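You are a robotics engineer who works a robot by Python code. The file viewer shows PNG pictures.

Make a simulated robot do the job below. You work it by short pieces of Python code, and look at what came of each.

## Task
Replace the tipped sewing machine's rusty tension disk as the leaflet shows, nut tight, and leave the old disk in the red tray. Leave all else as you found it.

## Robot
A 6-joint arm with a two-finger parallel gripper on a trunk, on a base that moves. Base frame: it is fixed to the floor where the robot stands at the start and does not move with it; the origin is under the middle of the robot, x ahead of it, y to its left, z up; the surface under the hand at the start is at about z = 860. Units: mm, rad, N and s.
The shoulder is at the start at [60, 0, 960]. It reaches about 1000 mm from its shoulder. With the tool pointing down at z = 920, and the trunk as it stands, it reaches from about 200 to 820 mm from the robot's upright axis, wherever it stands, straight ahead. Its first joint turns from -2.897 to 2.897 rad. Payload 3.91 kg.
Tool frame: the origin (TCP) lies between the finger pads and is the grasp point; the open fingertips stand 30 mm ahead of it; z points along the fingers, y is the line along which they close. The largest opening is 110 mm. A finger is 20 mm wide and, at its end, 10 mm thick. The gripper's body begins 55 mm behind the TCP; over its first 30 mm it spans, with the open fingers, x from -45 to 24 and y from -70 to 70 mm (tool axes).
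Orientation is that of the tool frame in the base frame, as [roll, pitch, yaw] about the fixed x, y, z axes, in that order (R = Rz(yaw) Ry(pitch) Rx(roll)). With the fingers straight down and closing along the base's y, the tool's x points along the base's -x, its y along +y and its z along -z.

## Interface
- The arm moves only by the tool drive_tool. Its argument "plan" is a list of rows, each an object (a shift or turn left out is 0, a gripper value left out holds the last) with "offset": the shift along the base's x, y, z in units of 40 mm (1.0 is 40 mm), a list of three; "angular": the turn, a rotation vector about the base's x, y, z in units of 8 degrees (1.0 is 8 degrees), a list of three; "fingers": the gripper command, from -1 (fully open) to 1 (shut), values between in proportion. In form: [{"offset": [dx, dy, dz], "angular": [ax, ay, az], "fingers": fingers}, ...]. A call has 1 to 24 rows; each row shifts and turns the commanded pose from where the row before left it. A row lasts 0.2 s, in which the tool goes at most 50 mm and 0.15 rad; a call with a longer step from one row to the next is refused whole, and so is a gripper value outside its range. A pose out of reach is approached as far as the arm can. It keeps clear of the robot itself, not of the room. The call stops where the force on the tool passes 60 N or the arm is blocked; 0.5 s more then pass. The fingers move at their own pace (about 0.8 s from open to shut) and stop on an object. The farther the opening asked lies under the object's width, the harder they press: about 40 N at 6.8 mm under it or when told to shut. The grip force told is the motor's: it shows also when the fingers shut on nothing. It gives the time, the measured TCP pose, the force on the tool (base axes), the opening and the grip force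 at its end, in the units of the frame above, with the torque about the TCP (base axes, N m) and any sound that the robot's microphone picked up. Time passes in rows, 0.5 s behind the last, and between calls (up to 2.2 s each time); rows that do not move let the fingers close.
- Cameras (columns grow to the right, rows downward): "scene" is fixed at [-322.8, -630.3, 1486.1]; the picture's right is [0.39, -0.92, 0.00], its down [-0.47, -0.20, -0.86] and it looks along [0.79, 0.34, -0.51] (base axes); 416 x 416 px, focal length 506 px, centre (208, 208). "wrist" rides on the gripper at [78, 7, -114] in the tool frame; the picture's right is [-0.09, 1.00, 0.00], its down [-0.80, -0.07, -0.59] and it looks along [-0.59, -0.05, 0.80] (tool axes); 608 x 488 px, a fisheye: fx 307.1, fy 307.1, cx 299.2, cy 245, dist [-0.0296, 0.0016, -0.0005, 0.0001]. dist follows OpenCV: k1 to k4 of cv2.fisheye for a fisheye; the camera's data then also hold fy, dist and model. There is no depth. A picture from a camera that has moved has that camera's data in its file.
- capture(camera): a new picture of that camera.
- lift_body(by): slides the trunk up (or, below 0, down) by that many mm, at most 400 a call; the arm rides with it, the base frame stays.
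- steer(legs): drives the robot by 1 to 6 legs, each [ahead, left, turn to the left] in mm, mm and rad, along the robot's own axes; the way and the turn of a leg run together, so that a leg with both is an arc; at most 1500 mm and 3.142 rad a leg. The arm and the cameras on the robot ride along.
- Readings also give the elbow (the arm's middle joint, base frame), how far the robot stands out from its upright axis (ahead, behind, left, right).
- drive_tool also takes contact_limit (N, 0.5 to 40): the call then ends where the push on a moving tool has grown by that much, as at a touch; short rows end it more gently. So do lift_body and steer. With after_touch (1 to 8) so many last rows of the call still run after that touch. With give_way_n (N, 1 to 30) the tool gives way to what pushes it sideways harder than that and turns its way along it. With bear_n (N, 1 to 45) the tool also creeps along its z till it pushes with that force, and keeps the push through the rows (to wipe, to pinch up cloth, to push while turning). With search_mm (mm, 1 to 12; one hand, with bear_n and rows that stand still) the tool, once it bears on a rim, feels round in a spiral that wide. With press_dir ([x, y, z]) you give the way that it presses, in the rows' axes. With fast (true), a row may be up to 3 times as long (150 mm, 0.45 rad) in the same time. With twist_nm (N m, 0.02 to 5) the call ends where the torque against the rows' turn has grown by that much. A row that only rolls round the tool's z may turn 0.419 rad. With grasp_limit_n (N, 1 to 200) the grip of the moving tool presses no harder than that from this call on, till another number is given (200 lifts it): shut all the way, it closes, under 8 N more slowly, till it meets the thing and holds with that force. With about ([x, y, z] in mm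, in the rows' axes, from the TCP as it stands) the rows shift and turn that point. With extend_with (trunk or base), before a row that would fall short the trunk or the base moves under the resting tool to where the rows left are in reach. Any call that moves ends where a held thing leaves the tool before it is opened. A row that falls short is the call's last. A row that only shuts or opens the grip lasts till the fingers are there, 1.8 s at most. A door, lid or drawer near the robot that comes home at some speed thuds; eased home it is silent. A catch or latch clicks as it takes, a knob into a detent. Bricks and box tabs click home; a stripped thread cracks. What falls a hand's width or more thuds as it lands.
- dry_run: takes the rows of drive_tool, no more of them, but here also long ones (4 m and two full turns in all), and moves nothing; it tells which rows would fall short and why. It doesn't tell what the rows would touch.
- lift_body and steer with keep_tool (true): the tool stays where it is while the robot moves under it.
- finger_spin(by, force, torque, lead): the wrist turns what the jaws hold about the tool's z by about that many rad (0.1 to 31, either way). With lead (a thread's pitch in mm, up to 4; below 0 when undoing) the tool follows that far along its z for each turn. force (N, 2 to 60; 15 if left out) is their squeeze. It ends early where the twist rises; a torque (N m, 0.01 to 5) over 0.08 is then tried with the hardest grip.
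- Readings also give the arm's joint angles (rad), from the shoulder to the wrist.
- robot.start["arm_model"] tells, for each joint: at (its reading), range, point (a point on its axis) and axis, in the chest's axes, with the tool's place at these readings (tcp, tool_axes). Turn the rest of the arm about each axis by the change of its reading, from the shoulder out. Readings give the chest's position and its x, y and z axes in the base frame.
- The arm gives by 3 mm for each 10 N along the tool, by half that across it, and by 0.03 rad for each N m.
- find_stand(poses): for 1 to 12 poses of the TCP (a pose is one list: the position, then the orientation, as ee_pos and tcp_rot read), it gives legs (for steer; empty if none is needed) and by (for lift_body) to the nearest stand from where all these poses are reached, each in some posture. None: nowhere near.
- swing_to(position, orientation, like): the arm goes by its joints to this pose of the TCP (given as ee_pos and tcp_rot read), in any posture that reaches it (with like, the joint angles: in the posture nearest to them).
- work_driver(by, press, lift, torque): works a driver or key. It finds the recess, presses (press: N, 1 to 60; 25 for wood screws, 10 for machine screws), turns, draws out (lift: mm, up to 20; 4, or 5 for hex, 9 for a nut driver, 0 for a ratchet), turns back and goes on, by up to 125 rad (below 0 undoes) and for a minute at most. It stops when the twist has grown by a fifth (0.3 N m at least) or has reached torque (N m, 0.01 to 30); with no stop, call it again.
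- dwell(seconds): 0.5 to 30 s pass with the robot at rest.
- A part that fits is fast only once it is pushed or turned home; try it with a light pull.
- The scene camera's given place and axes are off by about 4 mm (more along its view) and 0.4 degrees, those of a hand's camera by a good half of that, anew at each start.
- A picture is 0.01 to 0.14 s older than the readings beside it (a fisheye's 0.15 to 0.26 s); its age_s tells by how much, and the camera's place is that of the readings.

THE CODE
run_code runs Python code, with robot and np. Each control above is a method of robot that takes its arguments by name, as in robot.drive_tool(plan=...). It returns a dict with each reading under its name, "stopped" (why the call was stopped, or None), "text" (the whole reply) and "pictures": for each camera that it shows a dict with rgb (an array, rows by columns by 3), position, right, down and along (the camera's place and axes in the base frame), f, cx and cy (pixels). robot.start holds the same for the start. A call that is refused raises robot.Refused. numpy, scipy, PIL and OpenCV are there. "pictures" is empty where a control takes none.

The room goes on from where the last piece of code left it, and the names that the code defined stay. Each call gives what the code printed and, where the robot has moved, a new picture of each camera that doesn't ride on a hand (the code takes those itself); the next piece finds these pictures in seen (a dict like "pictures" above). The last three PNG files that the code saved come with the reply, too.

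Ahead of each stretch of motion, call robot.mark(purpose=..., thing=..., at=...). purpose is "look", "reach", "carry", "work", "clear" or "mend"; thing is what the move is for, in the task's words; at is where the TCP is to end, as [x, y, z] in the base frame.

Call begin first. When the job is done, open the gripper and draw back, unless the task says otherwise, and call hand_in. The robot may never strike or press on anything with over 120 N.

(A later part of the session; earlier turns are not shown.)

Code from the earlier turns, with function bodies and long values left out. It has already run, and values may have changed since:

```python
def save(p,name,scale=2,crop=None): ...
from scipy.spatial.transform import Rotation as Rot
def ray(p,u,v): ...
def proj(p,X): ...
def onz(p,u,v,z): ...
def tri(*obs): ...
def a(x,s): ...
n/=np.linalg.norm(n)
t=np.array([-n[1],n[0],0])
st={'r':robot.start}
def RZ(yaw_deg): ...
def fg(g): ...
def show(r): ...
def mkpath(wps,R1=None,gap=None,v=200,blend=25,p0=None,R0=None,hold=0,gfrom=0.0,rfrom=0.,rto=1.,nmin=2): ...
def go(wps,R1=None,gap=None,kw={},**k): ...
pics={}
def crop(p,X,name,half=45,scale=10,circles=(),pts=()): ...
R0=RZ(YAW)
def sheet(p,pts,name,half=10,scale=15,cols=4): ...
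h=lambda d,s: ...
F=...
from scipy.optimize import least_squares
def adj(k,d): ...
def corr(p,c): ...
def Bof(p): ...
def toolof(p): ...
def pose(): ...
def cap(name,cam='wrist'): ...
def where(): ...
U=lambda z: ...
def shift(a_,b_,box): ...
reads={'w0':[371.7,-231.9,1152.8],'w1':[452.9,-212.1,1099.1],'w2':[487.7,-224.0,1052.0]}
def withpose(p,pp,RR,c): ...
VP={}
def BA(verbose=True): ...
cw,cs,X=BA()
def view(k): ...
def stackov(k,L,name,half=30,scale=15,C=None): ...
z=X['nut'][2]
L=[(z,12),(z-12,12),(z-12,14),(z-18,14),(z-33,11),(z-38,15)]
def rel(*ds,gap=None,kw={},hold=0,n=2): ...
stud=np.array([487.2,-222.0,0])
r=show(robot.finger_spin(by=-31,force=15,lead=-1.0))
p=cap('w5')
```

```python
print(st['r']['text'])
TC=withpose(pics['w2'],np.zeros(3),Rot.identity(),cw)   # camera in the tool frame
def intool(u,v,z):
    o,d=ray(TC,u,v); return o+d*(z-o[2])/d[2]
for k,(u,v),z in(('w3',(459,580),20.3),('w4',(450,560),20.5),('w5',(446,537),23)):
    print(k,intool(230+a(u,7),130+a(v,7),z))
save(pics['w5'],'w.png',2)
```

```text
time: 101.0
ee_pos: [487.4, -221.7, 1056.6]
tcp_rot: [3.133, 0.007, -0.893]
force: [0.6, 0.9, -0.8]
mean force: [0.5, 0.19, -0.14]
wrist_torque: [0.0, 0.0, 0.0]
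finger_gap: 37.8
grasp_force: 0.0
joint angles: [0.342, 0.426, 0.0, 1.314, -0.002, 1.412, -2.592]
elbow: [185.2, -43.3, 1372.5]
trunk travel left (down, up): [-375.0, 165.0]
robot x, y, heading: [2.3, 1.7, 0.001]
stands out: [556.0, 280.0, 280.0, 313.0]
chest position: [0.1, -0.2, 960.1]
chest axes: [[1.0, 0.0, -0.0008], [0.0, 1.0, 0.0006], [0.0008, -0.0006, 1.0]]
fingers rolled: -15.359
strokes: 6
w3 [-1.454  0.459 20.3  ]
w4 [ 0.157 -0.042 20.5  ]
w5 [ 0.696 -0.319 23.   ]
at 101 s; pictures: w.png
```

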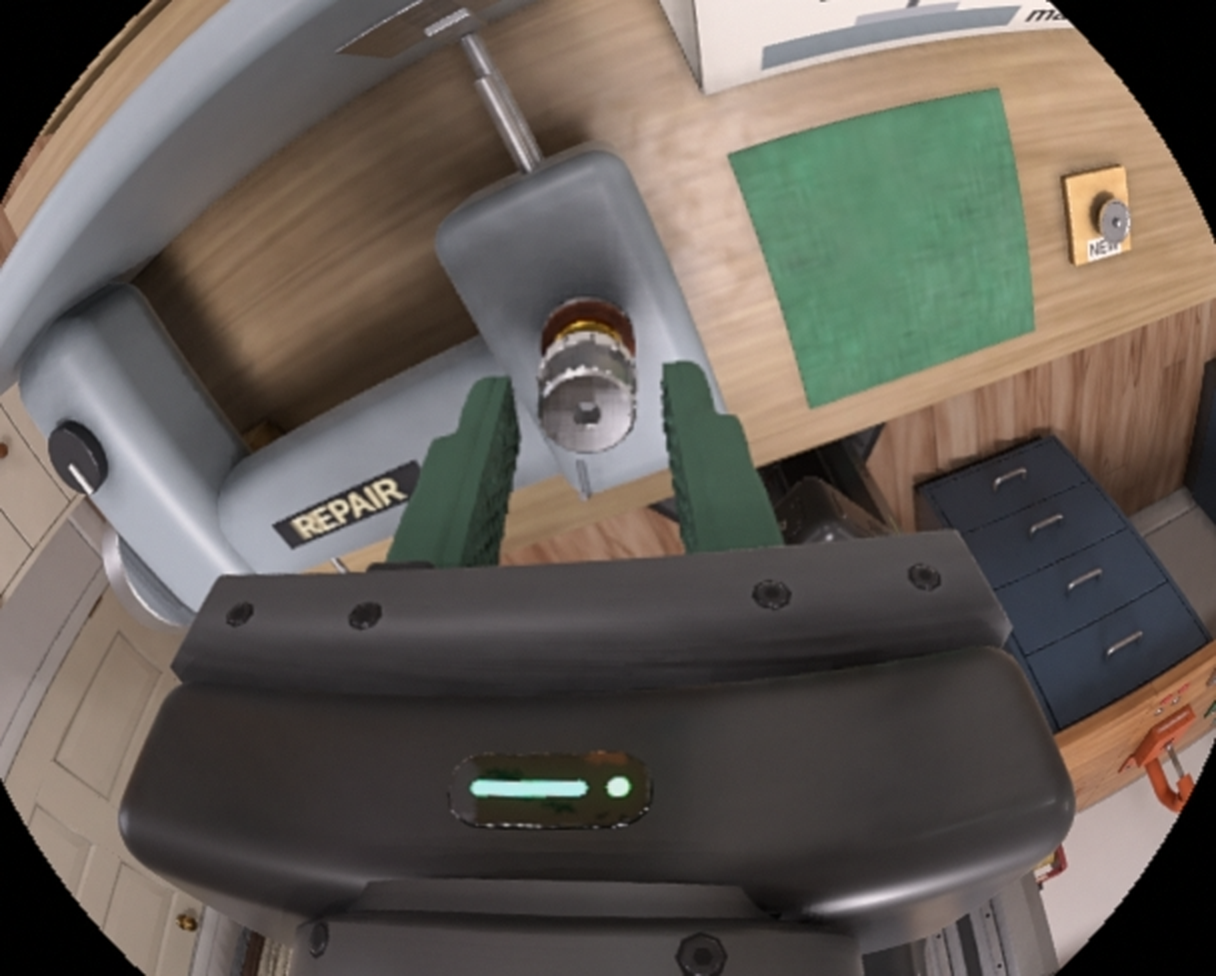

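```python
def predict(k,names,gap=None):
    p=pics[k]; q=withpose(p,np.array(reads[k]),p['tcp'][1],cw)
    F[k]={n_:tuple(proj(q,X[n_])) for n_ in names}
    sheet(p,F[k],k+'.png')
reads['w5']=[487.4,-221.7,1056.6]; reads['w4']=[488.6,-221.5,1051.7]
predict('w5',['m1','m2','m3','m4','new','leafl'])
predict('w4',['m1','m2','m3','m4','new','leafl','leafr','pin'])
```

```text
at 101 s; pictures: w5.png, w4.png
```

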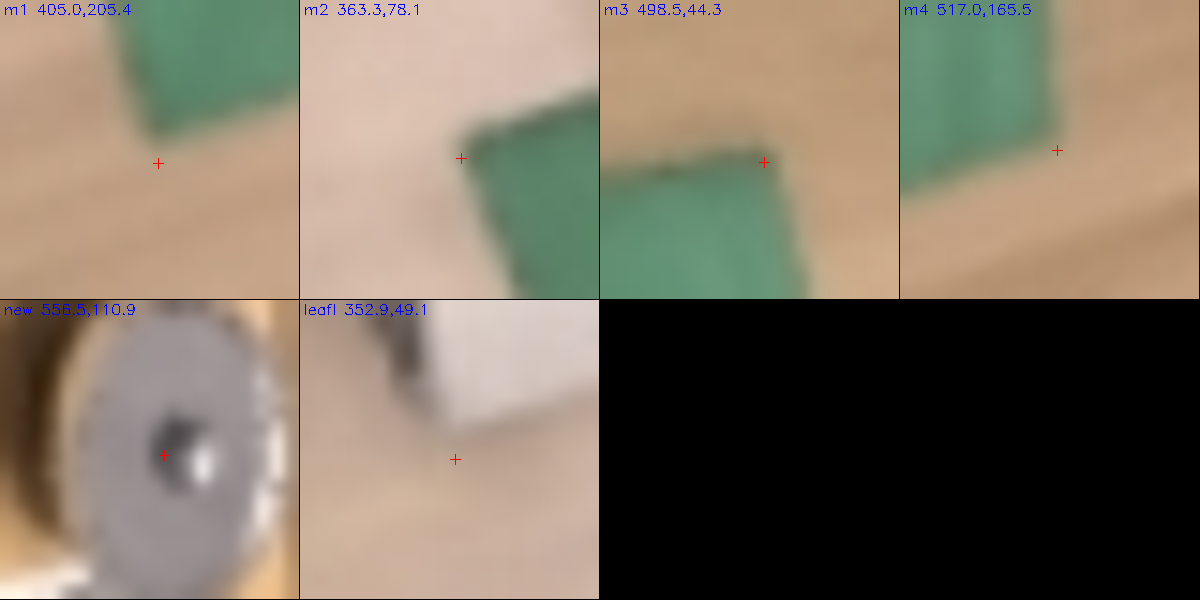

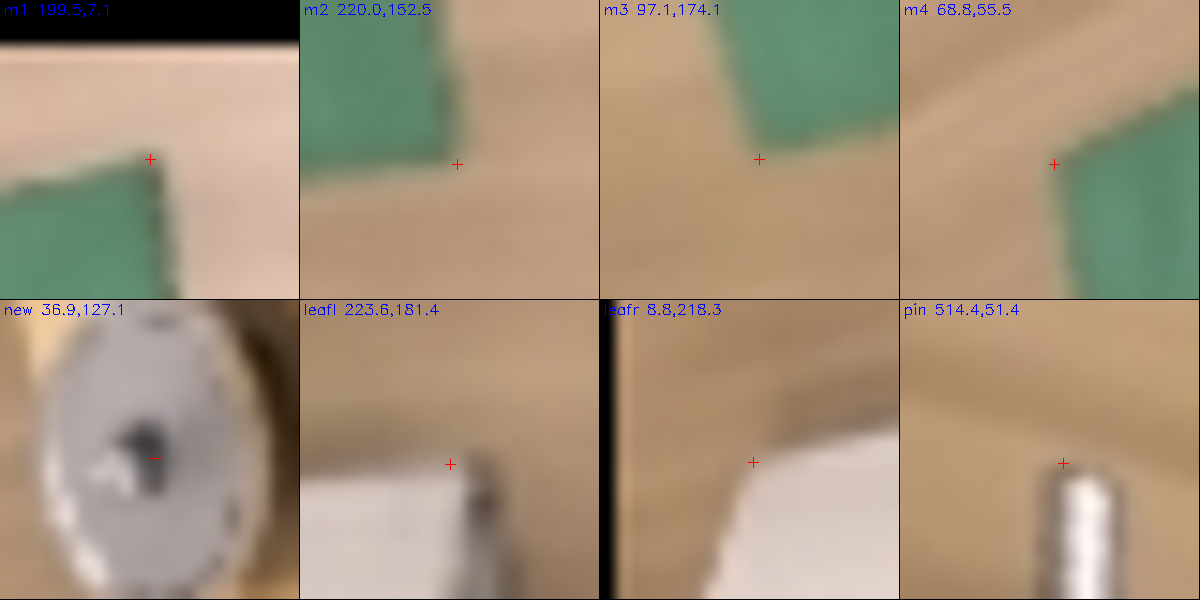

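```python
adj('w5',dict(m1=(-9,-15),m2=(-4,-16),m3=(12,-17),m4=(4,-12),new=(12,-5),leafl=(-10,-26)))
adj('w4',dict(m1=(13,-8),m2=(4,4),m3=(4,2),m4=(0,-5),new=(-2,0),leafl=(15,-4),leafr=(-3,0),pin=(20,9)))
cw,cs,X=BA(False)
TC=withpose(pics['w2'],np.zeros(3),Rot.identity(),cw)
stud=np.array([X['nut'][0],X['nut'][1],0])
for k,(u,v) in(('w4',(450,560)),('w5',(446,537))):
    o,d=ray(view(k),230+a(u,7),130+a(v,7)); s_=((stud-o)[:2]@d[:2])/(d[:2]@d[:2]); P=o+s_*d; print(k,P,VP[k][1].inv().apply(P-VP[k][0]))
```

```text
cw [ 2.45   0.566  0.046 -0.166 -0.025 -0.041] [0.333 0.606 0.771 0.135 0.112 0.096] 
cs [-1.047  0.118 -1.67  -0.469  0.352 -0.118] xt,zt,yt [ 9.909 30.006  1.013] cost 18.437949052421054
corner [531.7 162.9 856.5] [1.7 2.9 3. ] 
leafl [ 487.8 -320.1  865.1] [0.6 0.8 2. ] 
leafr [ 262.2 -675.5  865.3] [1.5 2.6 2. ] 
m1 [ 325.4 -216.4  860.7] [0.9 0.6 1.9] 
m2 [ 460.6 -302.3  860.9] [0.6 0.7 1.9] 
m3 [ 369.3 -445.9  860.8] [0.9 1.4 1.9] 
m4 [ 234.1 -360.1  860.9] [1.4 1.  1.9] 
new [ 258.9 -452.1  881.2] [1.3 1.4 1.8] 
nut [ 487.9 -222.2 1030.6] [0.7 0.5 1.4] 
pin [507.7 -13.1 941.1] [1.  1.6 2.2] 
{('w0', 'fl'): [-0.1, 0.0], ('w0', 'fr'): [0.0, 0.0], ('w1', 'fl'): [-0.0, -0.0], ('w1', 'fr'): [-0.1, -0.0], ('w2', 'fl'): [0.2, -0.2], ('w2', 'fr'): [0.1, 0.2]}
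w0 [ 372.2 -232.2 1153.5] cam [ 372.9 -232.7 1153.6] read [371.7, -231.9, 1152.8] rot [-0.05  0.02 -0.03]
w1 [ 452.7 -211.7 1098.1] cam [ 452.7 -211.1 1098.4] read [452.9, -212.1, 1099.1] rot [ 0.   -0.01  0.03]
w2 [ 488.  -224.4 1053. ] cam [ 486.6 -225.9 1050.9] read [487.7, -224.0, 1052.0] rot [ 0.03  0.02 -0.03]
w5 [ 487.2 -222.2 1056.7] cam [ 487.8 -222.5 1057.8] read [487.4, -221.7, 1056.6] rot [0.07 0.01 0.04]
w4 [ 488.4 -222.3 1051.4] cam [ 488.4 -223.8 1051.9] read [488.6, -221.5, 1051.7] rot [ 0.01 -0.03  0.02]
w4 [ 487.997 -222.008 1031.421] [ 0.335  0.02  20.013]
w5 [ 487.576 -222.356 1033.749] [ 0.633 -0.289 22.921]
at 101 s; pictures: none, as the robot has not moved
```

```python
rel([0.5,0,-2.7])
r=show(robot.finger_spin(by=-31,force=15,lead=-1.0))
p=cap('w6'); save(p,'a.png',7,(230,130,370,270)); where(); print(r['joint angles'])
```

```text
{'time': 101.7, 'stopped': None, 'ee_pos': [488.3, -222.1, 1054.6], 'tcp_rot': [3.133, 0.007, -0.893], 'force': [0.0, 0.2, 0.2], 'wrist_torque': [-0.03, 0.02, -0.01], 'finger_gap': 37.8, 'grasp_force': 0.1}
  >> ["joints allow a turn about the tool's z of: [5.585, -0.349]"]
{'time': 131.9, 'stopped': 'it has come off its thread and is still held', 'ee_pos': [489.4, -222.1, 1061.1], 'tcp_rot': [3.128, 0.002, -0.889], 'force': [-0.5, -0.2, -0.3], 'wrist_torque': [-0.03, 0.0, 0.0], 'finger_gap': 23.6, 'grasp_force': 11.5}
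  >> ['fingers rolled: -6.283', 'strokes: 3', 'stopped: it has come off its thread and is still held']
cam-tcp [ 487.95 -221.75 1061.83] rot err(deg) [  0.88   0.8  160.95]
[0.339, 0.422, 0.0, 1.309, -0.012, 1.417, -2.587]
at 132 s; pictures: scene, a.png
```

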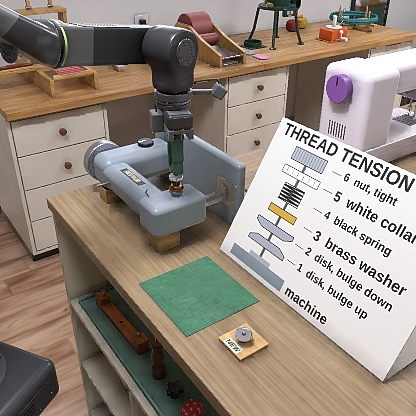

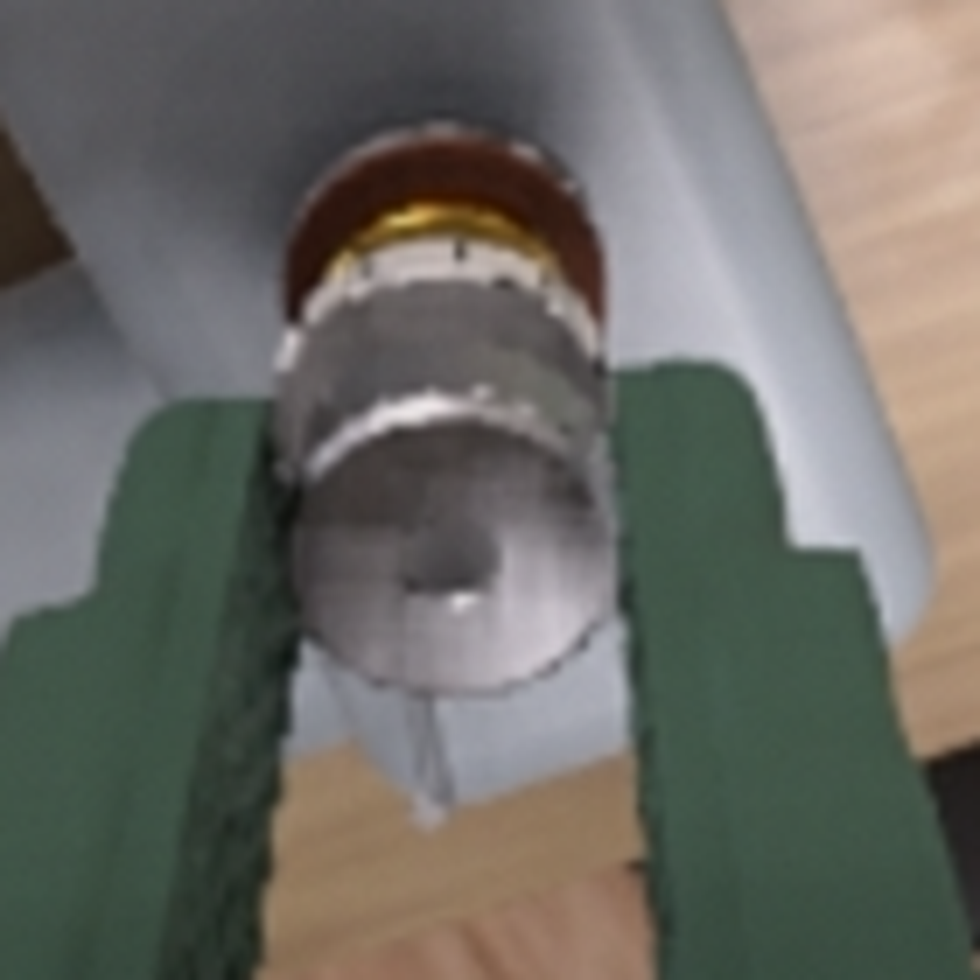

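```python
def pose():
    pc,R=toolof(robot.capture(camera='wrist')['pictures']['wrist'])
    return 0.4*pc+0.6*np.array(st['r']['ee_pos']),R
NT=lambda a_,b_,z=0:n*a_+t*b_+U(z)
spots={'nut':NT(440,-135),'collar':NT(500,-135),'spring':NT(440,-65),'washer':NT(500,-65)}
p0,_=pose()
robot.mark(purpose='carry',thing='tension nut',at=list(spots['nut']+U(894)))
rows=mkpath([p0+U(35),spots['nut']+U(975),spots['nut']+U(903)],R0,v=200,blend=[20,50],rfrom=0.01,rto=1.0)
print(len(rows))
go([p0+U(35),spots['nut']+U(975),spots['nut']+U(903)],R0,v=200,blend=[20,50],rfrom=0.01,rto=1.0)
where(); p=cap('w7'); save(p,'w.png',2)
```

```text
24
{'time': 137.0, 'stopped': None, 'ee_pos': [300.5, -348.5, 903.2], 'tcp_rot': [-3.14, -0.006, 2.582], 'force': [-0.6, -0.6, -0.2], 'wrist_torque': [0.01, 0.03, 0.0], 'finger_gap': 23.2, 'grasp_force': 38.4}
  >> ["joints allow a turn about the tool's z of: [3.142, -2.618]"]
cam-tcp [ 300.64 -348.69  903.37] rot err(deg) [ 0.11  0.16 -0.01]
at 137 s; pictures: scene, w.png
```

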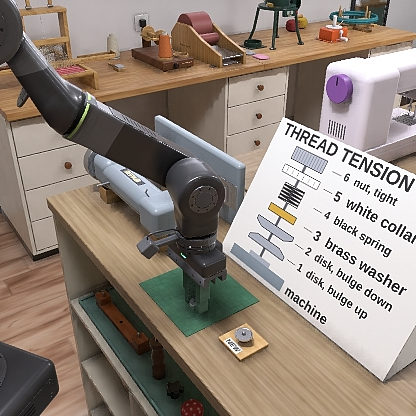

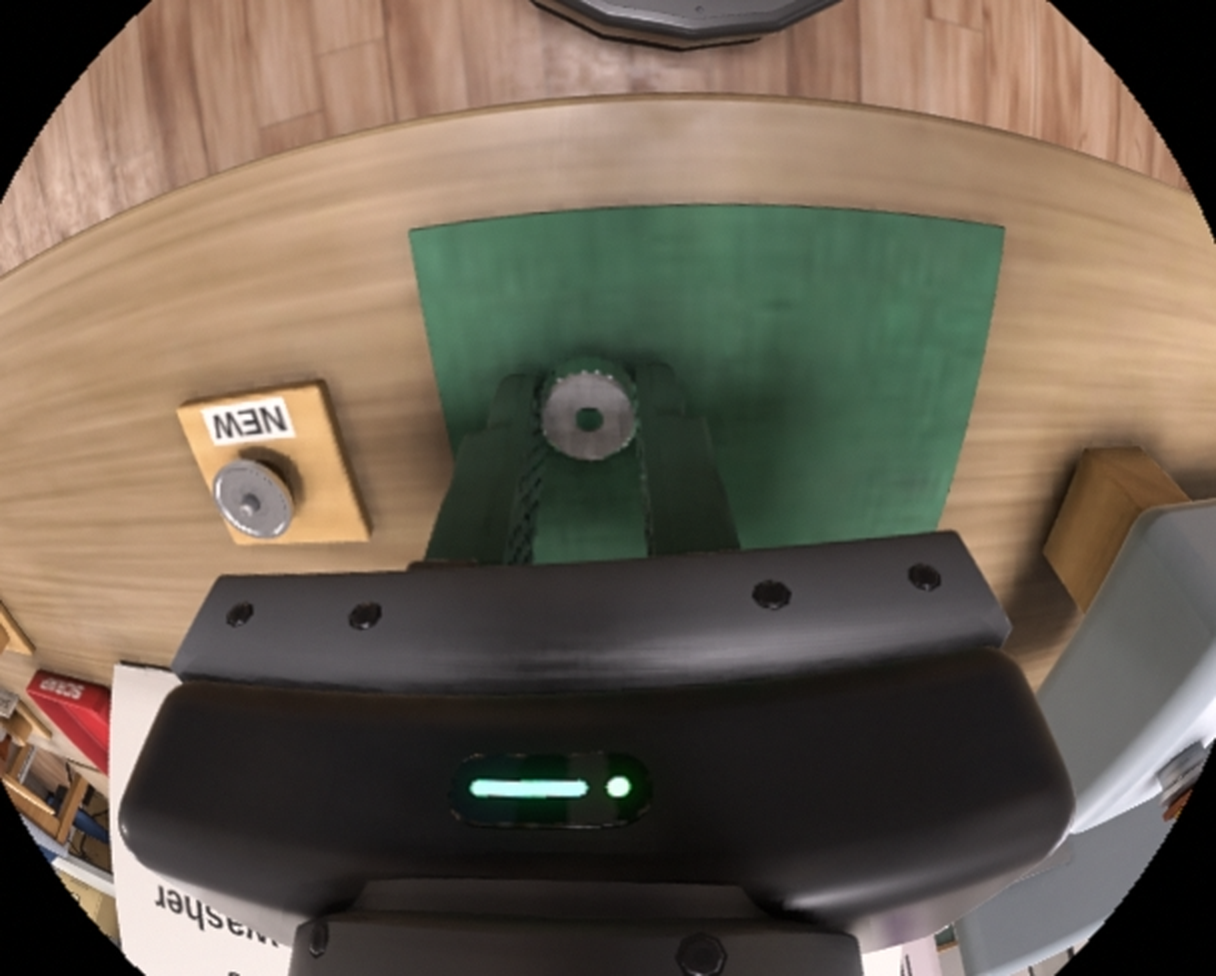

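```python
r=rel([0,0,-14],n=7,kw=dict(contact_limit=2.0)); where()
p=cap('w8'); reads['w8']=r['ee_pos']; reads['w7']=[300.5,-348.5,903.2]
save(pics['w7'],'a.png',14,(95,215,165,285)); save(p,'b.png',14,(90,215,160,285)); predict('w7',['m1','m4','new','leafr'])
```

```text
{'time': 138.8, 'stopped': "stopped in row 6: the force on the tool changed by as much as was asked; the commanded pose now lies on the row's line, as far along as the tool got", 'ee_pos': [299.9, -348.8, 894.4], 'tcp_rot': [3.14, -0.005, 2.584], 'force': [-0.3, -0.1, 0.0], 'wrist_torque': [0.02, 0.01, -0.05], 'finger_gap': 23.2, 'grasp_force': 37.3}
  >> ["joints allow a turn about the tool's z of: [3.142, -2.618]", "stopped in row 6: the force on the tool changed by as much as was asked; the commanded pose now lies on the row's line, as far along as the tool got"]
cam-tcp [ 300.47 -348.51  894.56] rot err(deg) [0.15 0.17 0.09]
at 139 s; pictures: scene, a.png, b.png, w7.png
```

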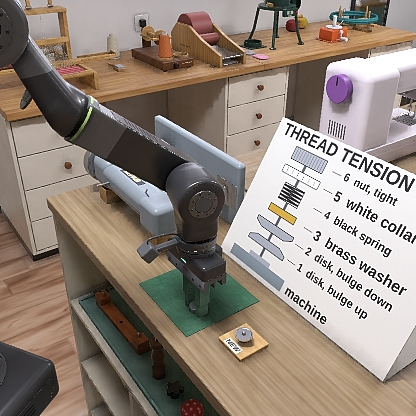

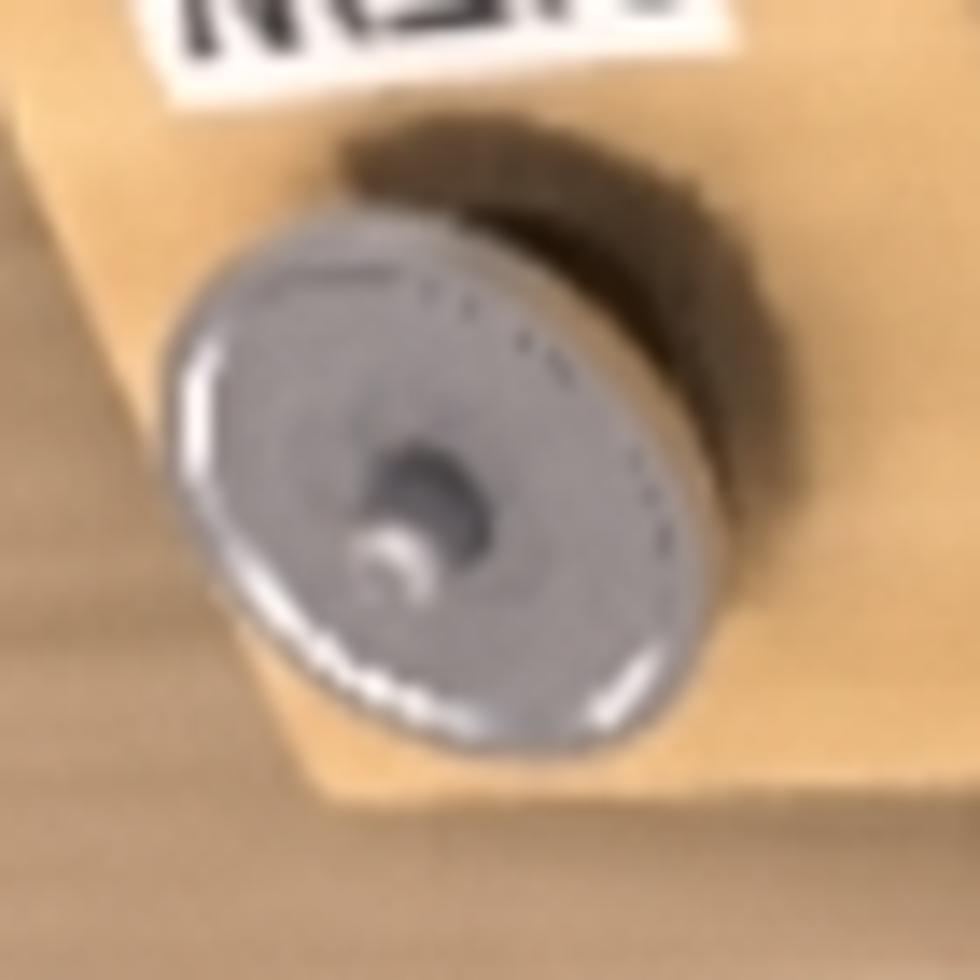

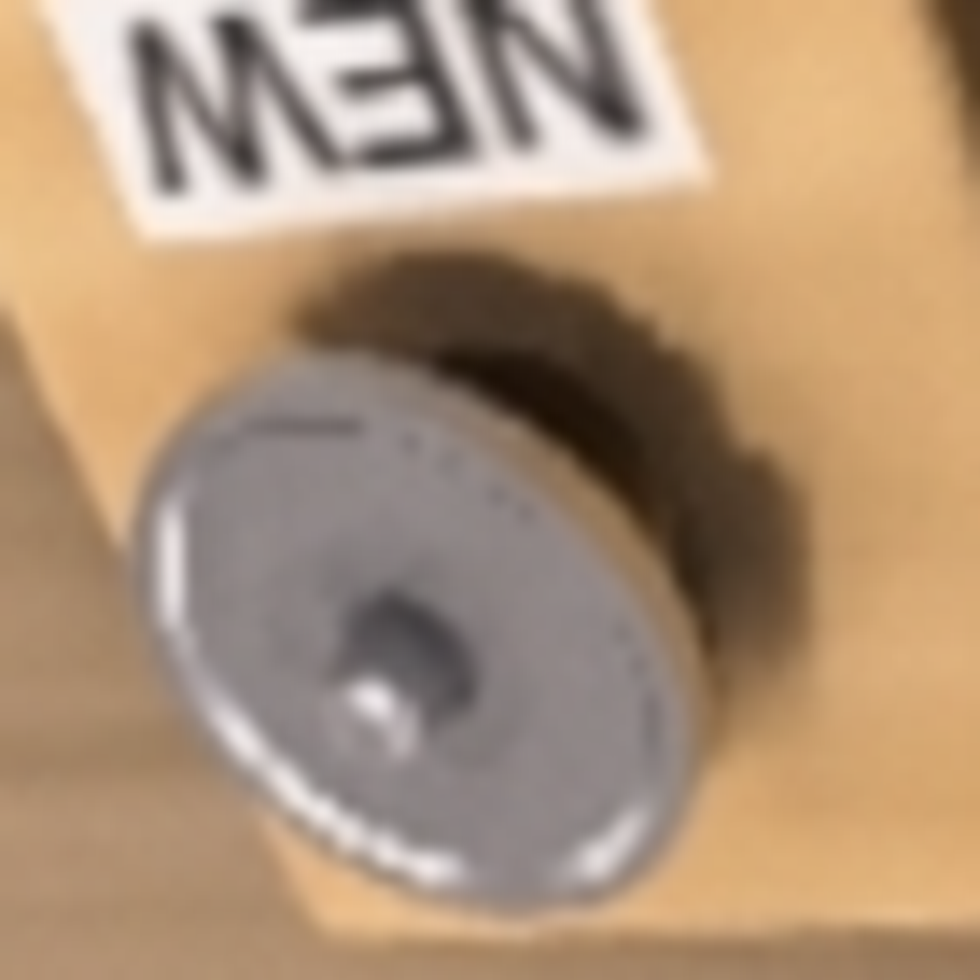

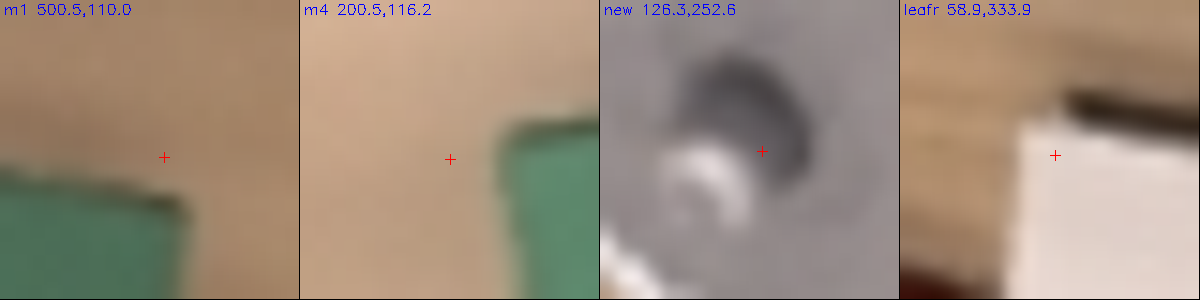

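```python
placed={'nut':pose()[0]}
def release_and_go(wps,gap0,gap=None,R1=None,**k):
    rows=[{'fingers':fg(gap0)}]+mkpath(wps,R0 if R1 is None else R1,gap,gfrom=0.3,**k)
    print(len(rows),'rows')
    while rows:
        r=show(robot.drive_tool(plan=rows[:24])); rows=rows[24:]
        if r['stopped']: break
    return r
robot.mark(purpose='clear',thing='tension nut',at=list(placed['nut']+U(30)))
show(robot.drive_tool(plan=[{'fingers':fg(40)}]))
p=cap('nutdown')
robot.mark(purpose='reach',thing='white collar',at=list(stud+U(1046)))
p0,_=pose()
go([p0+U(130),stud+U(1110)-20*t,stud+U(1075),stud+U(1046)],R0,v=220,blend=[70,30,12])
where(); p=cap('w9'); save(p,'a.png',7,(230,130,370,270)); save(p,'w.png',2); reads['w9']=st['r']['ee_pos']
```

```text
{'time': 139.3, 'stopped': None, 'ee_pos': [301.1, -348.2, 893.5], 'tcp_rot': [3.14, -0.008, 2.584], 'force': [-0.1, 0.2, -0.4], 'wrist_torque': [0.04, -0.01, 0.03], 'finger_gap': 40.2, 'grasp_force': 0.0}
  >> ['mean force: [-0.06, 0.16, 0.24]', "joints allow a turn about the tool's z of: [3.142, -2.618]"]
{'time': 142.4, 'stopped': None, 'ee_pos': [488.8, -220.2, 1046.8], 'tcp_rot': [-3.141, 0.003, 2.585], 'force': [-0.4, -0.6, -1.0], 'wrist_torque': [0.0, -0.01, -0.01], 'finger_gap': 40.2, 'grasp_force': 0.1}
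  >> ["joints allow a turn about the tool's z of: [2.793, -3.142]"]
cam-tcp [ 488.91 -220.83 1046.99] rot err(deg) [-0.29 -0.22  0.09]
at 142 s; pictures: scene, a.png, w.png
```

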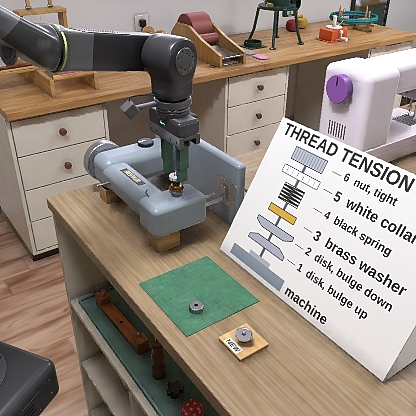

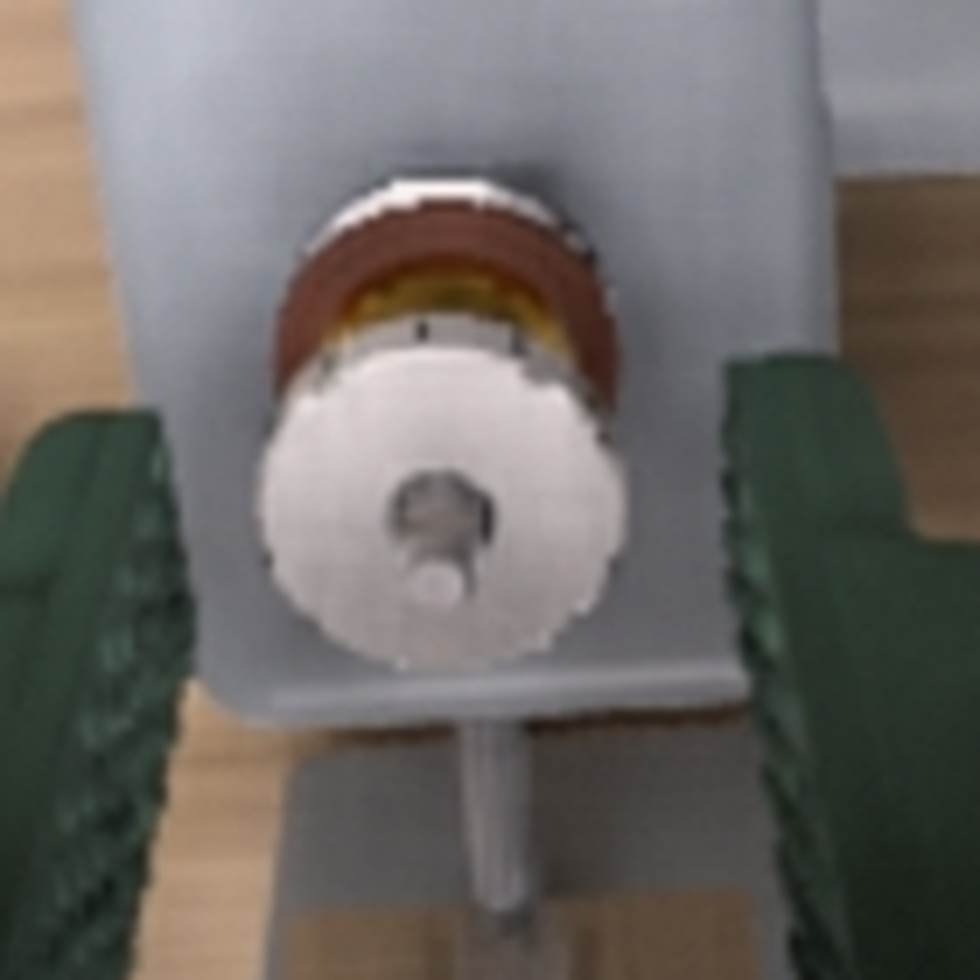

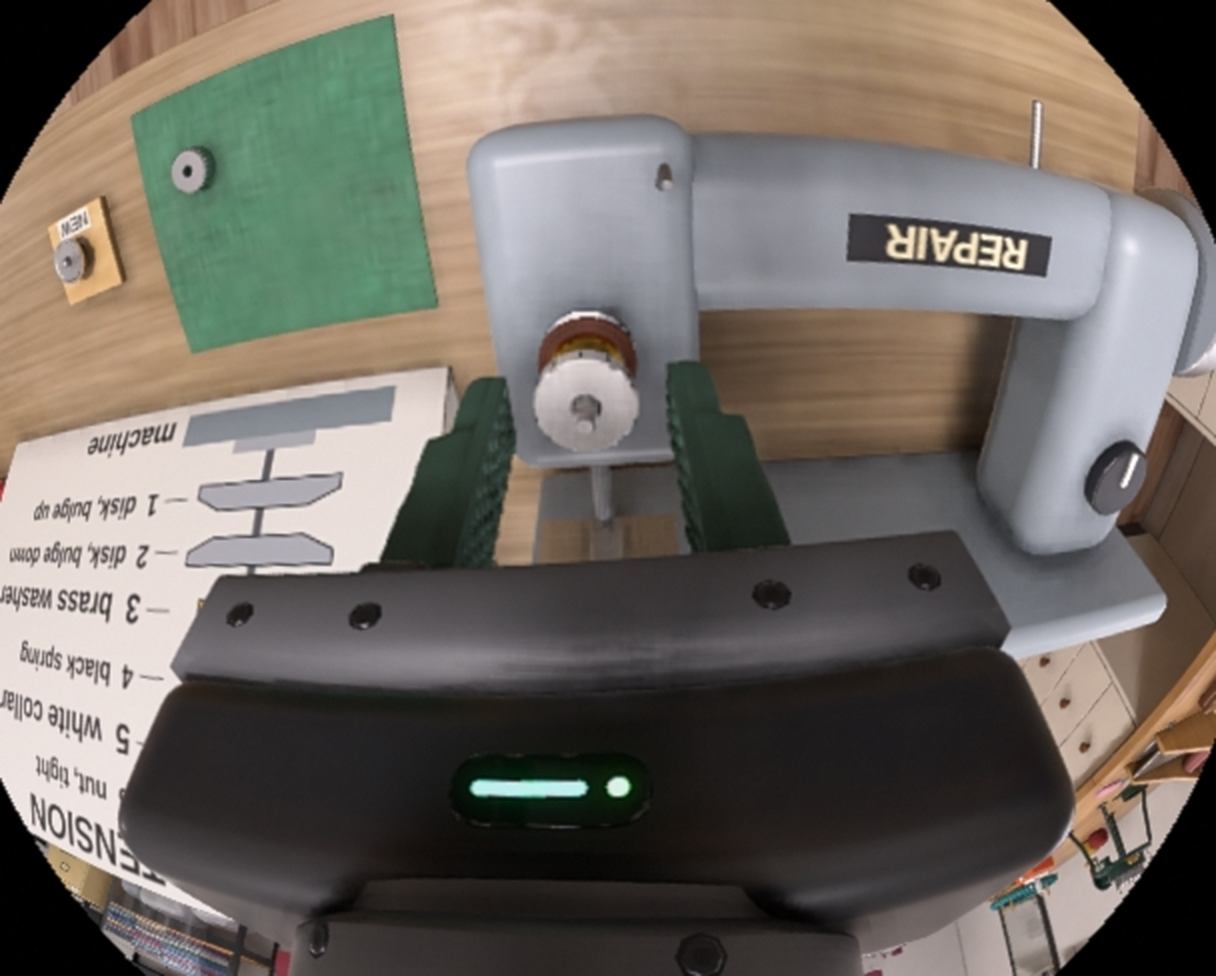

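```python
print('collar',intool(230+a(442,7),130+a(507,7),28.4),'tip',intool(230+a(437,7),130+a(582,7),18))
from scipy.ndimage import map_coordinates,gaussian_filter
def gray(p,s=0.8): return gaussian_filter(p['rgb'].astype(float).mean(2),s)
def rays(q,uv):
    return np.array([ray(q,u,v)[1] for u,v in uv])
class Patch:
    def __init__(s,k,uv,z,half=(9,9),q=None):
        q=view(k) if q is None else q; G=gray(pics[k])
        uu,vv=np.meshgrid(np.arange(-half[0],half[0]+1)+round(uv[0]),np.arange(-half[1],half[1]+1)+round(uv[1]))
        uv_=np.c_[uu.ravel(),vv.ravel()]; d=rays(q,uv_); s.o=q['position']; s.d=d; s.setz(z)
        I=G[uv_[:,1],uv_[:,0]]; s.I=(I-I.mean())/I.std()
    def setz(s,z): s.z=z; s.P=s.o+s.d*((z-s.o[2])/s.d[:,2])[:,None]; s.C=s.P[len(s.P)//2]
    def match(s,q,G,rng=7):
        uv=proj(q,s.P)
        def sc(d):
            J=map_coordinates(G,[uv[:,1]+d[1],uv[:,0]+d[0]],order=1,mode='nearest'); return (J-J.mean())/(J.std()+1e-6)
        best=max(((sc((i,j))@s.I,(i,j)) for i in range(-rng,rng+1) for j in range(-rng,rng+1)))
        r=least_squares(lambda d:sc(d)-s.I,np.array(best[1],float)+.01,diff_step=None,x_scale=1.)
        return proj(q,s.C)+r.x,float(sc(r.x)@s.I/len(s.I))
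# heights of machine landmarks by matching between calibrated views
LM={'labL':((434,117),(14,14)),'labR':((511,127),(14,13)),'guide':((333,87),(8,9)),'headc':((244,68),(10,12)),'knob':((556,238),(15,18))}
PAT={}
for nm,(uv,hf) in LM.items():
    P=Patch('w4',uv,975,hf)
    for it in range(3):
        obs=[(view('w4'),round(uv[0]),round(uv[1]))];sc=[]
        for k in('w1','w2','w5','w0'):
            m_,c_=P.match(view(k),gray(pics[k]),9); sc.append(round(c_,2))
            if c_>0.85: obs.append((view(k),*m_))
        if len(obs)>2: Xp,e=tri(*obs); P.setz(Xp[2])
    print(nm,Xp,e,sc); PAT[nm]=P
for nm in('m2','m3','m4'): PAT[nm]=Patch('w4',F['w4'][nm],X[nm][2],(8,8))
PAT['pin']=Patch('w4',np.array(F['w4']['pin'])+[0,3],X['pin'][2],(7,8))
```

```text
collar [ 0.194 -0.729 28.4  ] tip [-0.235 -0.935 18.   ]
labL [ 511.5 -122.3  968.7] [0.2, 0.0, 0.1, 0.1] [0.99, 1.0, 0.77, 0.93]
labR [550.3 -63.6 968.5] [0.0, 0.2, 0.3, 0.6] [0.99, 1.0, 0.94, 0.36]
guide [550.3 -63.6 968.5] [0.0, 0.2, 0.3, 0.6] [0.82, 0.97, 0.81, 0.59]
headc [550.3 -63.6 968.5] [0.0, 0.2, 0.3, 0.6] [0.77, 1.0, 0.15, 0.41]
knob [671.5 -48.4 988.4] [0.2, 0.0, 0.2] [0.93, 1.0, 0.49, 0.14]
at 142 s; pictures: none, as the robot has not moved
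```

```python
del PAT['guide'],PAT['headc']
def locate(k,read=None,verbose=True):
    p=pics[k]; read=np.array(st['r']['ee_pos'] if read is None else read); reads[k]=read
    pc,Rc=p['tcp']; p0=.4*pc+.6*read; q=withpose(p,p0,Rc,cw); G=gray(p); ob=[]
    for nm,P in PAT.items():
        c=proj(q,P.C)
        if not(12<c[0]<596 and 10<c[1]<290): continue
        m_,c_=P.match(q,G,5)
        if c_>0.88: ob.append((nm,P.C,m_))
    def res(x):
        q=withpose(p,p0+x[:3],Rot.from_rotvec(np.radians(x[3:]))*Rc,cw)
        return np.r_[np.ravel([(proj(q,C)-m_)/.25 for _,C,m_ in ob]),x[:3]/.8,x[3:]/.08]
    s=least_squares(res,np.zeros(6),loss='soft_l1'); VP[k]=(p0+s.x[:3],Rot.from_rotvec(np.radians(s.x[3:]))*Rc)
    sd=np.sqrt(np.diag(np.linalg.inv(s.jac.T@s.jac)))
    if verbose: print(k,'TCP',VP[k][0].round(2),'+-',sd[:3].round(2),'corr',s.x.round(2),[o[0] for o in ob],'rms px',round(float(np.sqrt(np.mean(res(s.x)[:-6]**2))*.25),2))
    return VP[k]
def onaxis(k,u,v,C=None):
    C=stud if C is None else C
    o,d=ray(view(k),u,v); s_=((C-o)[:2]@d[:2])/(d[:2]@d[:2]); return o+s_*d
locate('w9'); locate('w3',[485.4,-222.1,1050.5]); locate('w6',[489.4,-222.1,1061.1])
print('collar',onaxis('w9',230+a(442,7),130+a(507,7)),'tip',onaxis('w9',230+a(437,7),130+a(582,7)))
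L=[(1028,2),(1018.5,14),(1012.5,14),(997,11),(991.5,15),(983,15)]
stackov('w9',L,'a.png',45,12)
```

```text
w9 TCP [ 487.81 -220.81 1046.87] +- [0.21 0.2  0.18] corr [-1.11  0.02 -0.13  0.01  0.01 -0.  ] ['labL', 'labR', 'knob', 'm2', 'm3', 'm4', 'pin'] rms px 0.08
w3 TCP [ 486.57 -221.89 1049.93] +- [0.22 0.2  0.18] corr [ 0.96  0.26 -0.63  0.01 -0.05  0.01] ['labL', 'labR', 'knob', 'm2', 'm3', 'm4', 'pin'] rms px 0.06
w6 TCP [ 487.02 -221.88 1060.39] +- [0.25 0.32 0.26] corr [-1.8   0.08 -1.    0.01  0.05 -0.06] ['labL', 'labR', 'm2', 'm3', 'm4'] rms px 0.21
collar [ 488.006 -222.004 1016.944] tip [ 487.923 -222.104 1028.119]
a.png box (np.int64(248), np.int64(147), np.int64(338), np.int64(237)) scale 12
at 142 s; pictures: a.png
```

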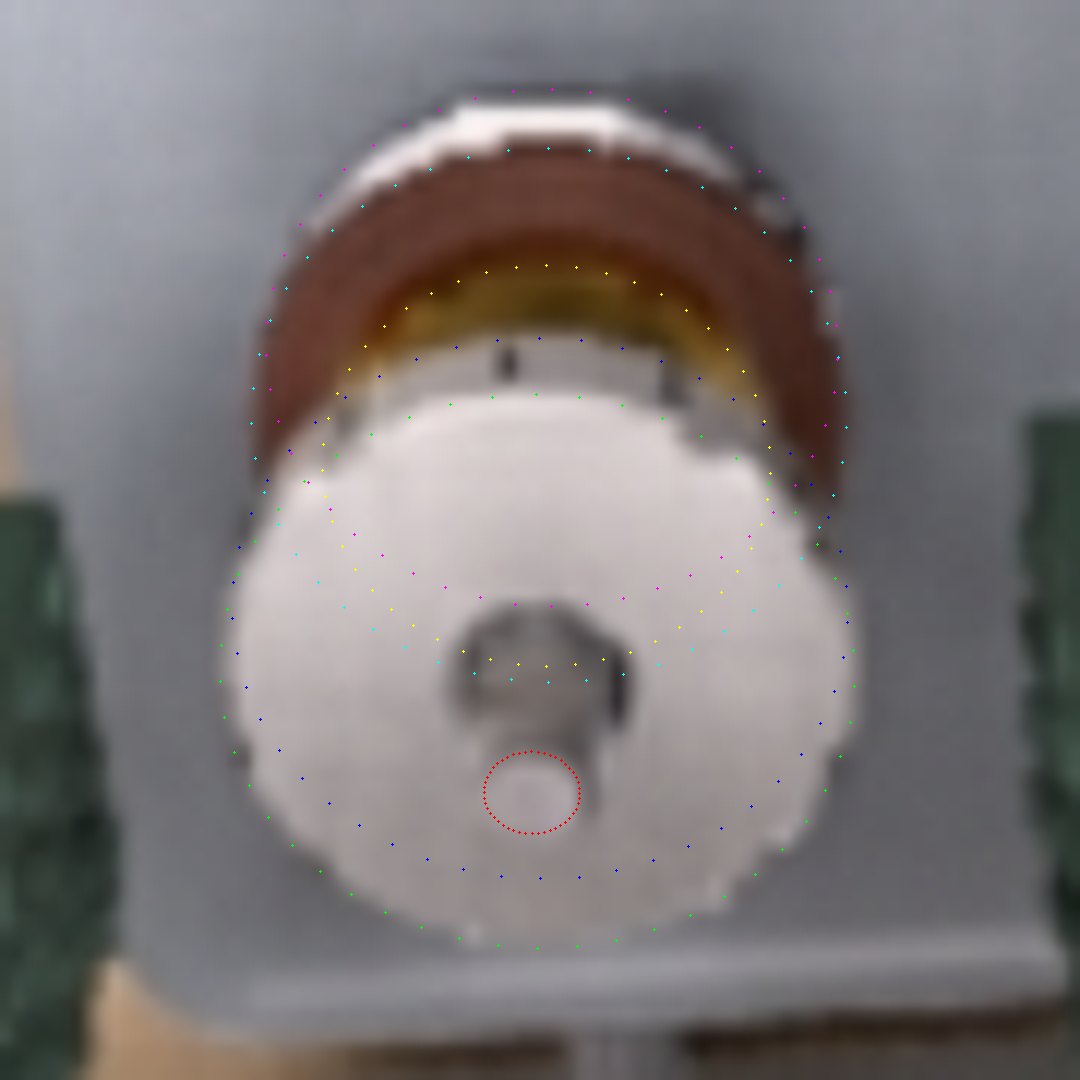

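```python
stud=np.array([487.9,-222.15,0])
d=stud+U(1042.6)-VP['w9'][0]
rows=[{'offset':(d/80).tolist()}]*2+[{'fingers':1}]
show(robot.drive_tool(plan=rows,grasp_limit_n=12))
p=cap('w10'); locate('w10'); save(p,'a.png',7,(230,130,370,270))
```

```text
{'time': 144.4, 'stopped': None, 'ee_pos': [487.5, -221.3, 1043.0], 'tcp_rot': [-3.14, -0.001, 2.584], 'force': [0.4, 1.5, 0.8], 'wrist_torque': [0.02, -0.01, 0.02], 'finger_gap': 27.4, 'grasp_force': 8.3}
  >> ["joints allow a turn about the tool's z of: [2.793, -3.142]"]
w10 TCP [ 487.7  -222.74 1041.99] +- [0.22 0.21 0.18] corr [ 0.94 -0.38 -1.34  0.03 -0.06 -0.04] ['labL', 'labR', 'knob', 'm2', 'm3', 'm4', 'pin'] rms px 0.09
at 144 s; pictures: scene, a.png
```

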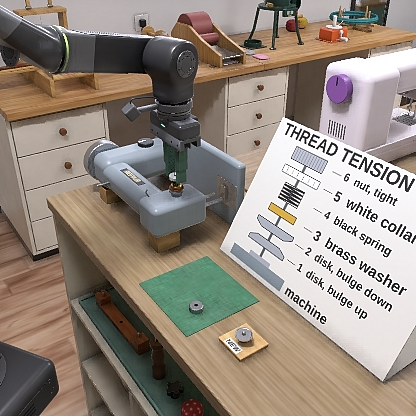

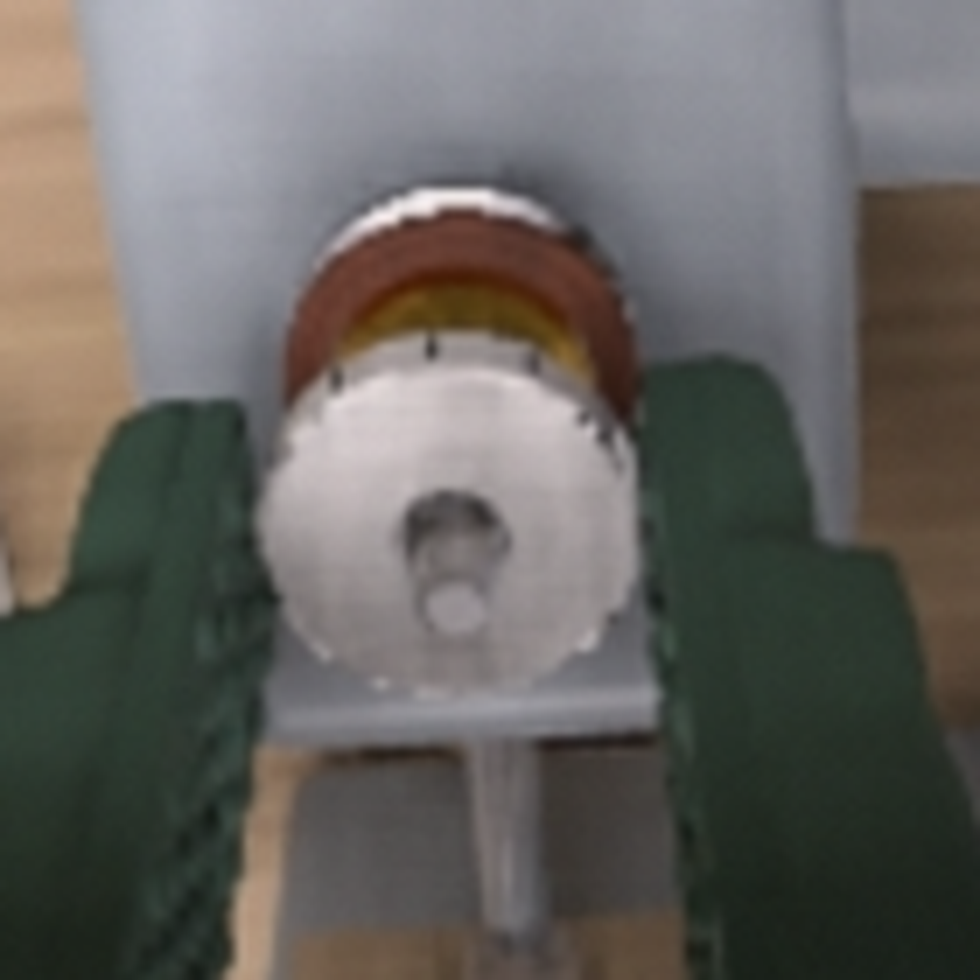

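```python
def carry_to_mat(name,p0,lift,zdown,ztouch):
    sp=spots[name]
    go([p0+U(lift),sp+U(985),sp+U(zdown)],R0,p0=p0,v=200,blend=[16,55])
    g=st['r']['finger_gap']; cap(name+'_air')
    if st['r']['stopped'] or g<8: print('CHECK'); return False
    r=rel([0,0,ztouch-zdown-4],n=5,kw=dict(contact_limit=2.0)); placed[name]=pose()[0]; cap(name+'_touch'); print('placed',placed[name]); return True
robot.mark(purpose='carry',thing='white collar',at=list(spots['collar']+U(891)))
carry_to_mat('collar',VP['w10'][0],44,897,891)
save(pics['collar_touch'],'a.png',7,(230,130,370,270))
```

```text
{'time': 147.2, 'stopped': None, 'ee_pos': [351.6, -381.3, 895.4], 'tcp_rot': [3.141, -0.002, 2.584], 'force': [-0.3, -0.7, -0.2], 'wrist_torque': [0.02, 0.03, 0.04], 'finger_gap': 27.4, 'grasp_force': 7.5}
  >> ["joints allow a turn about the tool's z of: [3.142, -2.793]"]
{'time': 148.5, 'stopped': "stopped in row 4: the force on the tool changed by as much as was asked; the commanded pose now lies on the row's line, as far along as the tool got", 'ee_pos': [351.9, -380.0, 892.0], 'tcp_rot': [3.141, -0.001, 2.584], 'force': [-0.1, -0.2, -0.3], 'wrist_torque': [0.0, 0.02, 0.01], 'finger_gap': 27.4, 'grasp_force': 8.0}
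  >> ["joints allow a turn about the tool's z of: [3.142, -2.793]", "stopped in row 4: the force on the tool changed by as much as was asked; the commanded pose now lies on the row's line, as far along as the tool got"]
placed [ 351.765 -380.414  891.888]
at 149 s; pictures: scene, a.png
```

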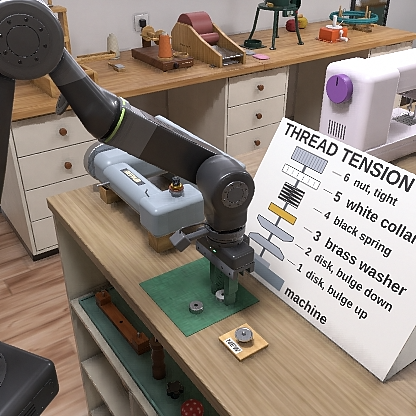

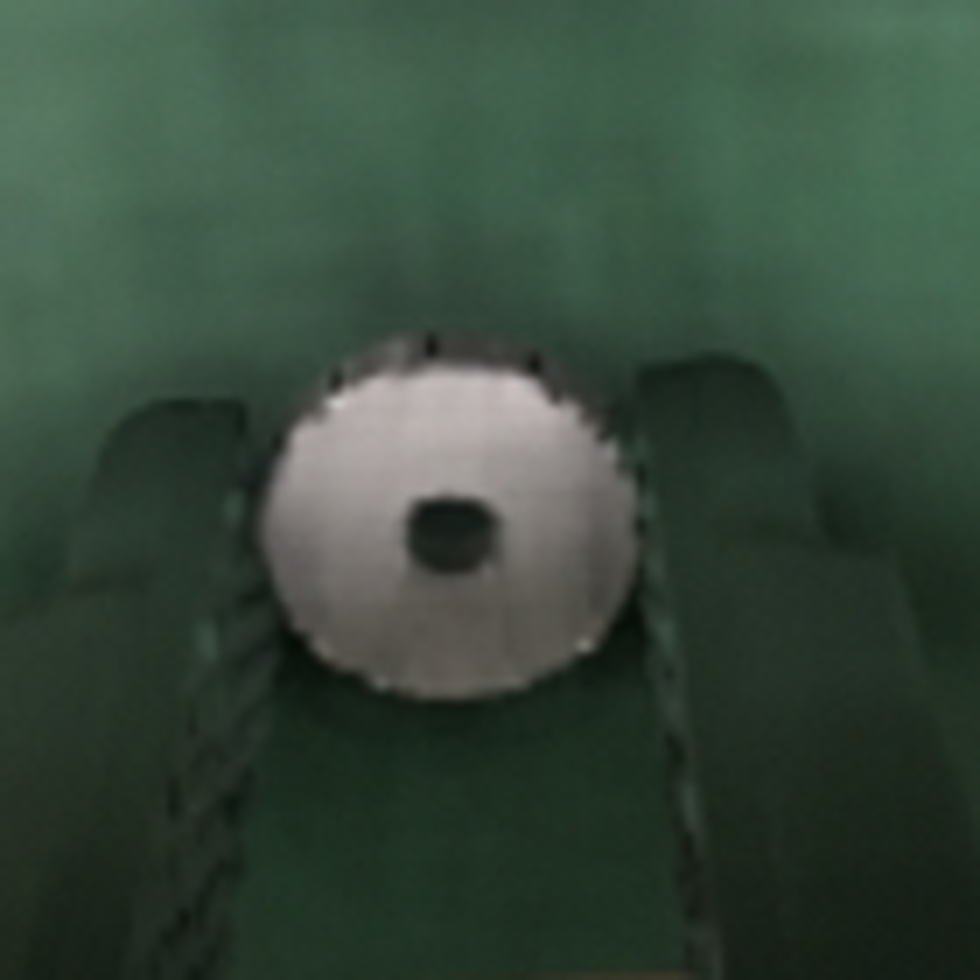

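```python
def release(name,gap):
    robot.mark(purpose='clear',thing=name,at=list(pose()[0]+U(30)))
    show(robot.drive_tool(plan=[{'fingers':fg(gap)}]))
def to_stud(z,gap=None,ztop=1110,v=220):
    p0,_=pose()
    return go([np.r_[p0[:2],1025],stud+U(ztop)-20*t,stud+U(1075),stud+U(z)],R0,gap=gap,gfrom=.3,v=v,blend=[70,30,12],p0=p0)
release('white collar',40); cap('collardown')
robot.mark(purpose='reach',thing='black spring',at=list(stud+U(1031)))
to_stud(1034,gap=30)
p=cap('w11'); locate('w11')
L=[(1028,2),(1012.3,8),(997,8),(997,11),(991.5,15),(983,15)]
stackov('w11',L,'a.png',45,12); save(p,'w.png',2)
```

```text
{'time': 149.3, 'stopped': None, 'ee_pos': [352.0, -380.0, 891.8], 'tcp_rot': [3.141, -0.001, 2.577], 'force': [0.0, 0.6, 2.0], 'wrist_torque': [-0.01, -0.02, 0.0], 'finger_gap': 40.5, 'grasp_force': 0.1}
  >> ['mean force: [-0.1, 0.31, 1.24]', "joints allow a turn about the tool's z of: [3.142, -2.793]"]
{'time': 152.8, 'stopped': None, 'ee_pos': [487.2, -221.5, 1033.9], 'tcp_rot': [-3.139, 0.0, 2.583], 'force': [0.5, -0.8, -0.5], 'wrist_torque': [-0.01, -0.02, -0.04], 'finger_gap': 34.0, 'grasp_force': 0.1}
  >> ["joints allow a turn about the tool's z of: [2.793, -3.142]"]
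w11 TCP [ 487.75 -221.43 1034.35] +- [0.22 0.21 0.18] corr [ 0.41  0.5  -0.57  0.01 -0.08  0.02] ['labL', 'labR', 'knob', 'm2', 'm3', 'm4', 'pin'] rms px 0.1
a.png box (np.int64(248), np.int64(154), np.int64(338), np.int64(244)) scale 12
at 153 s; pictures: scene, a.png, w.png
```

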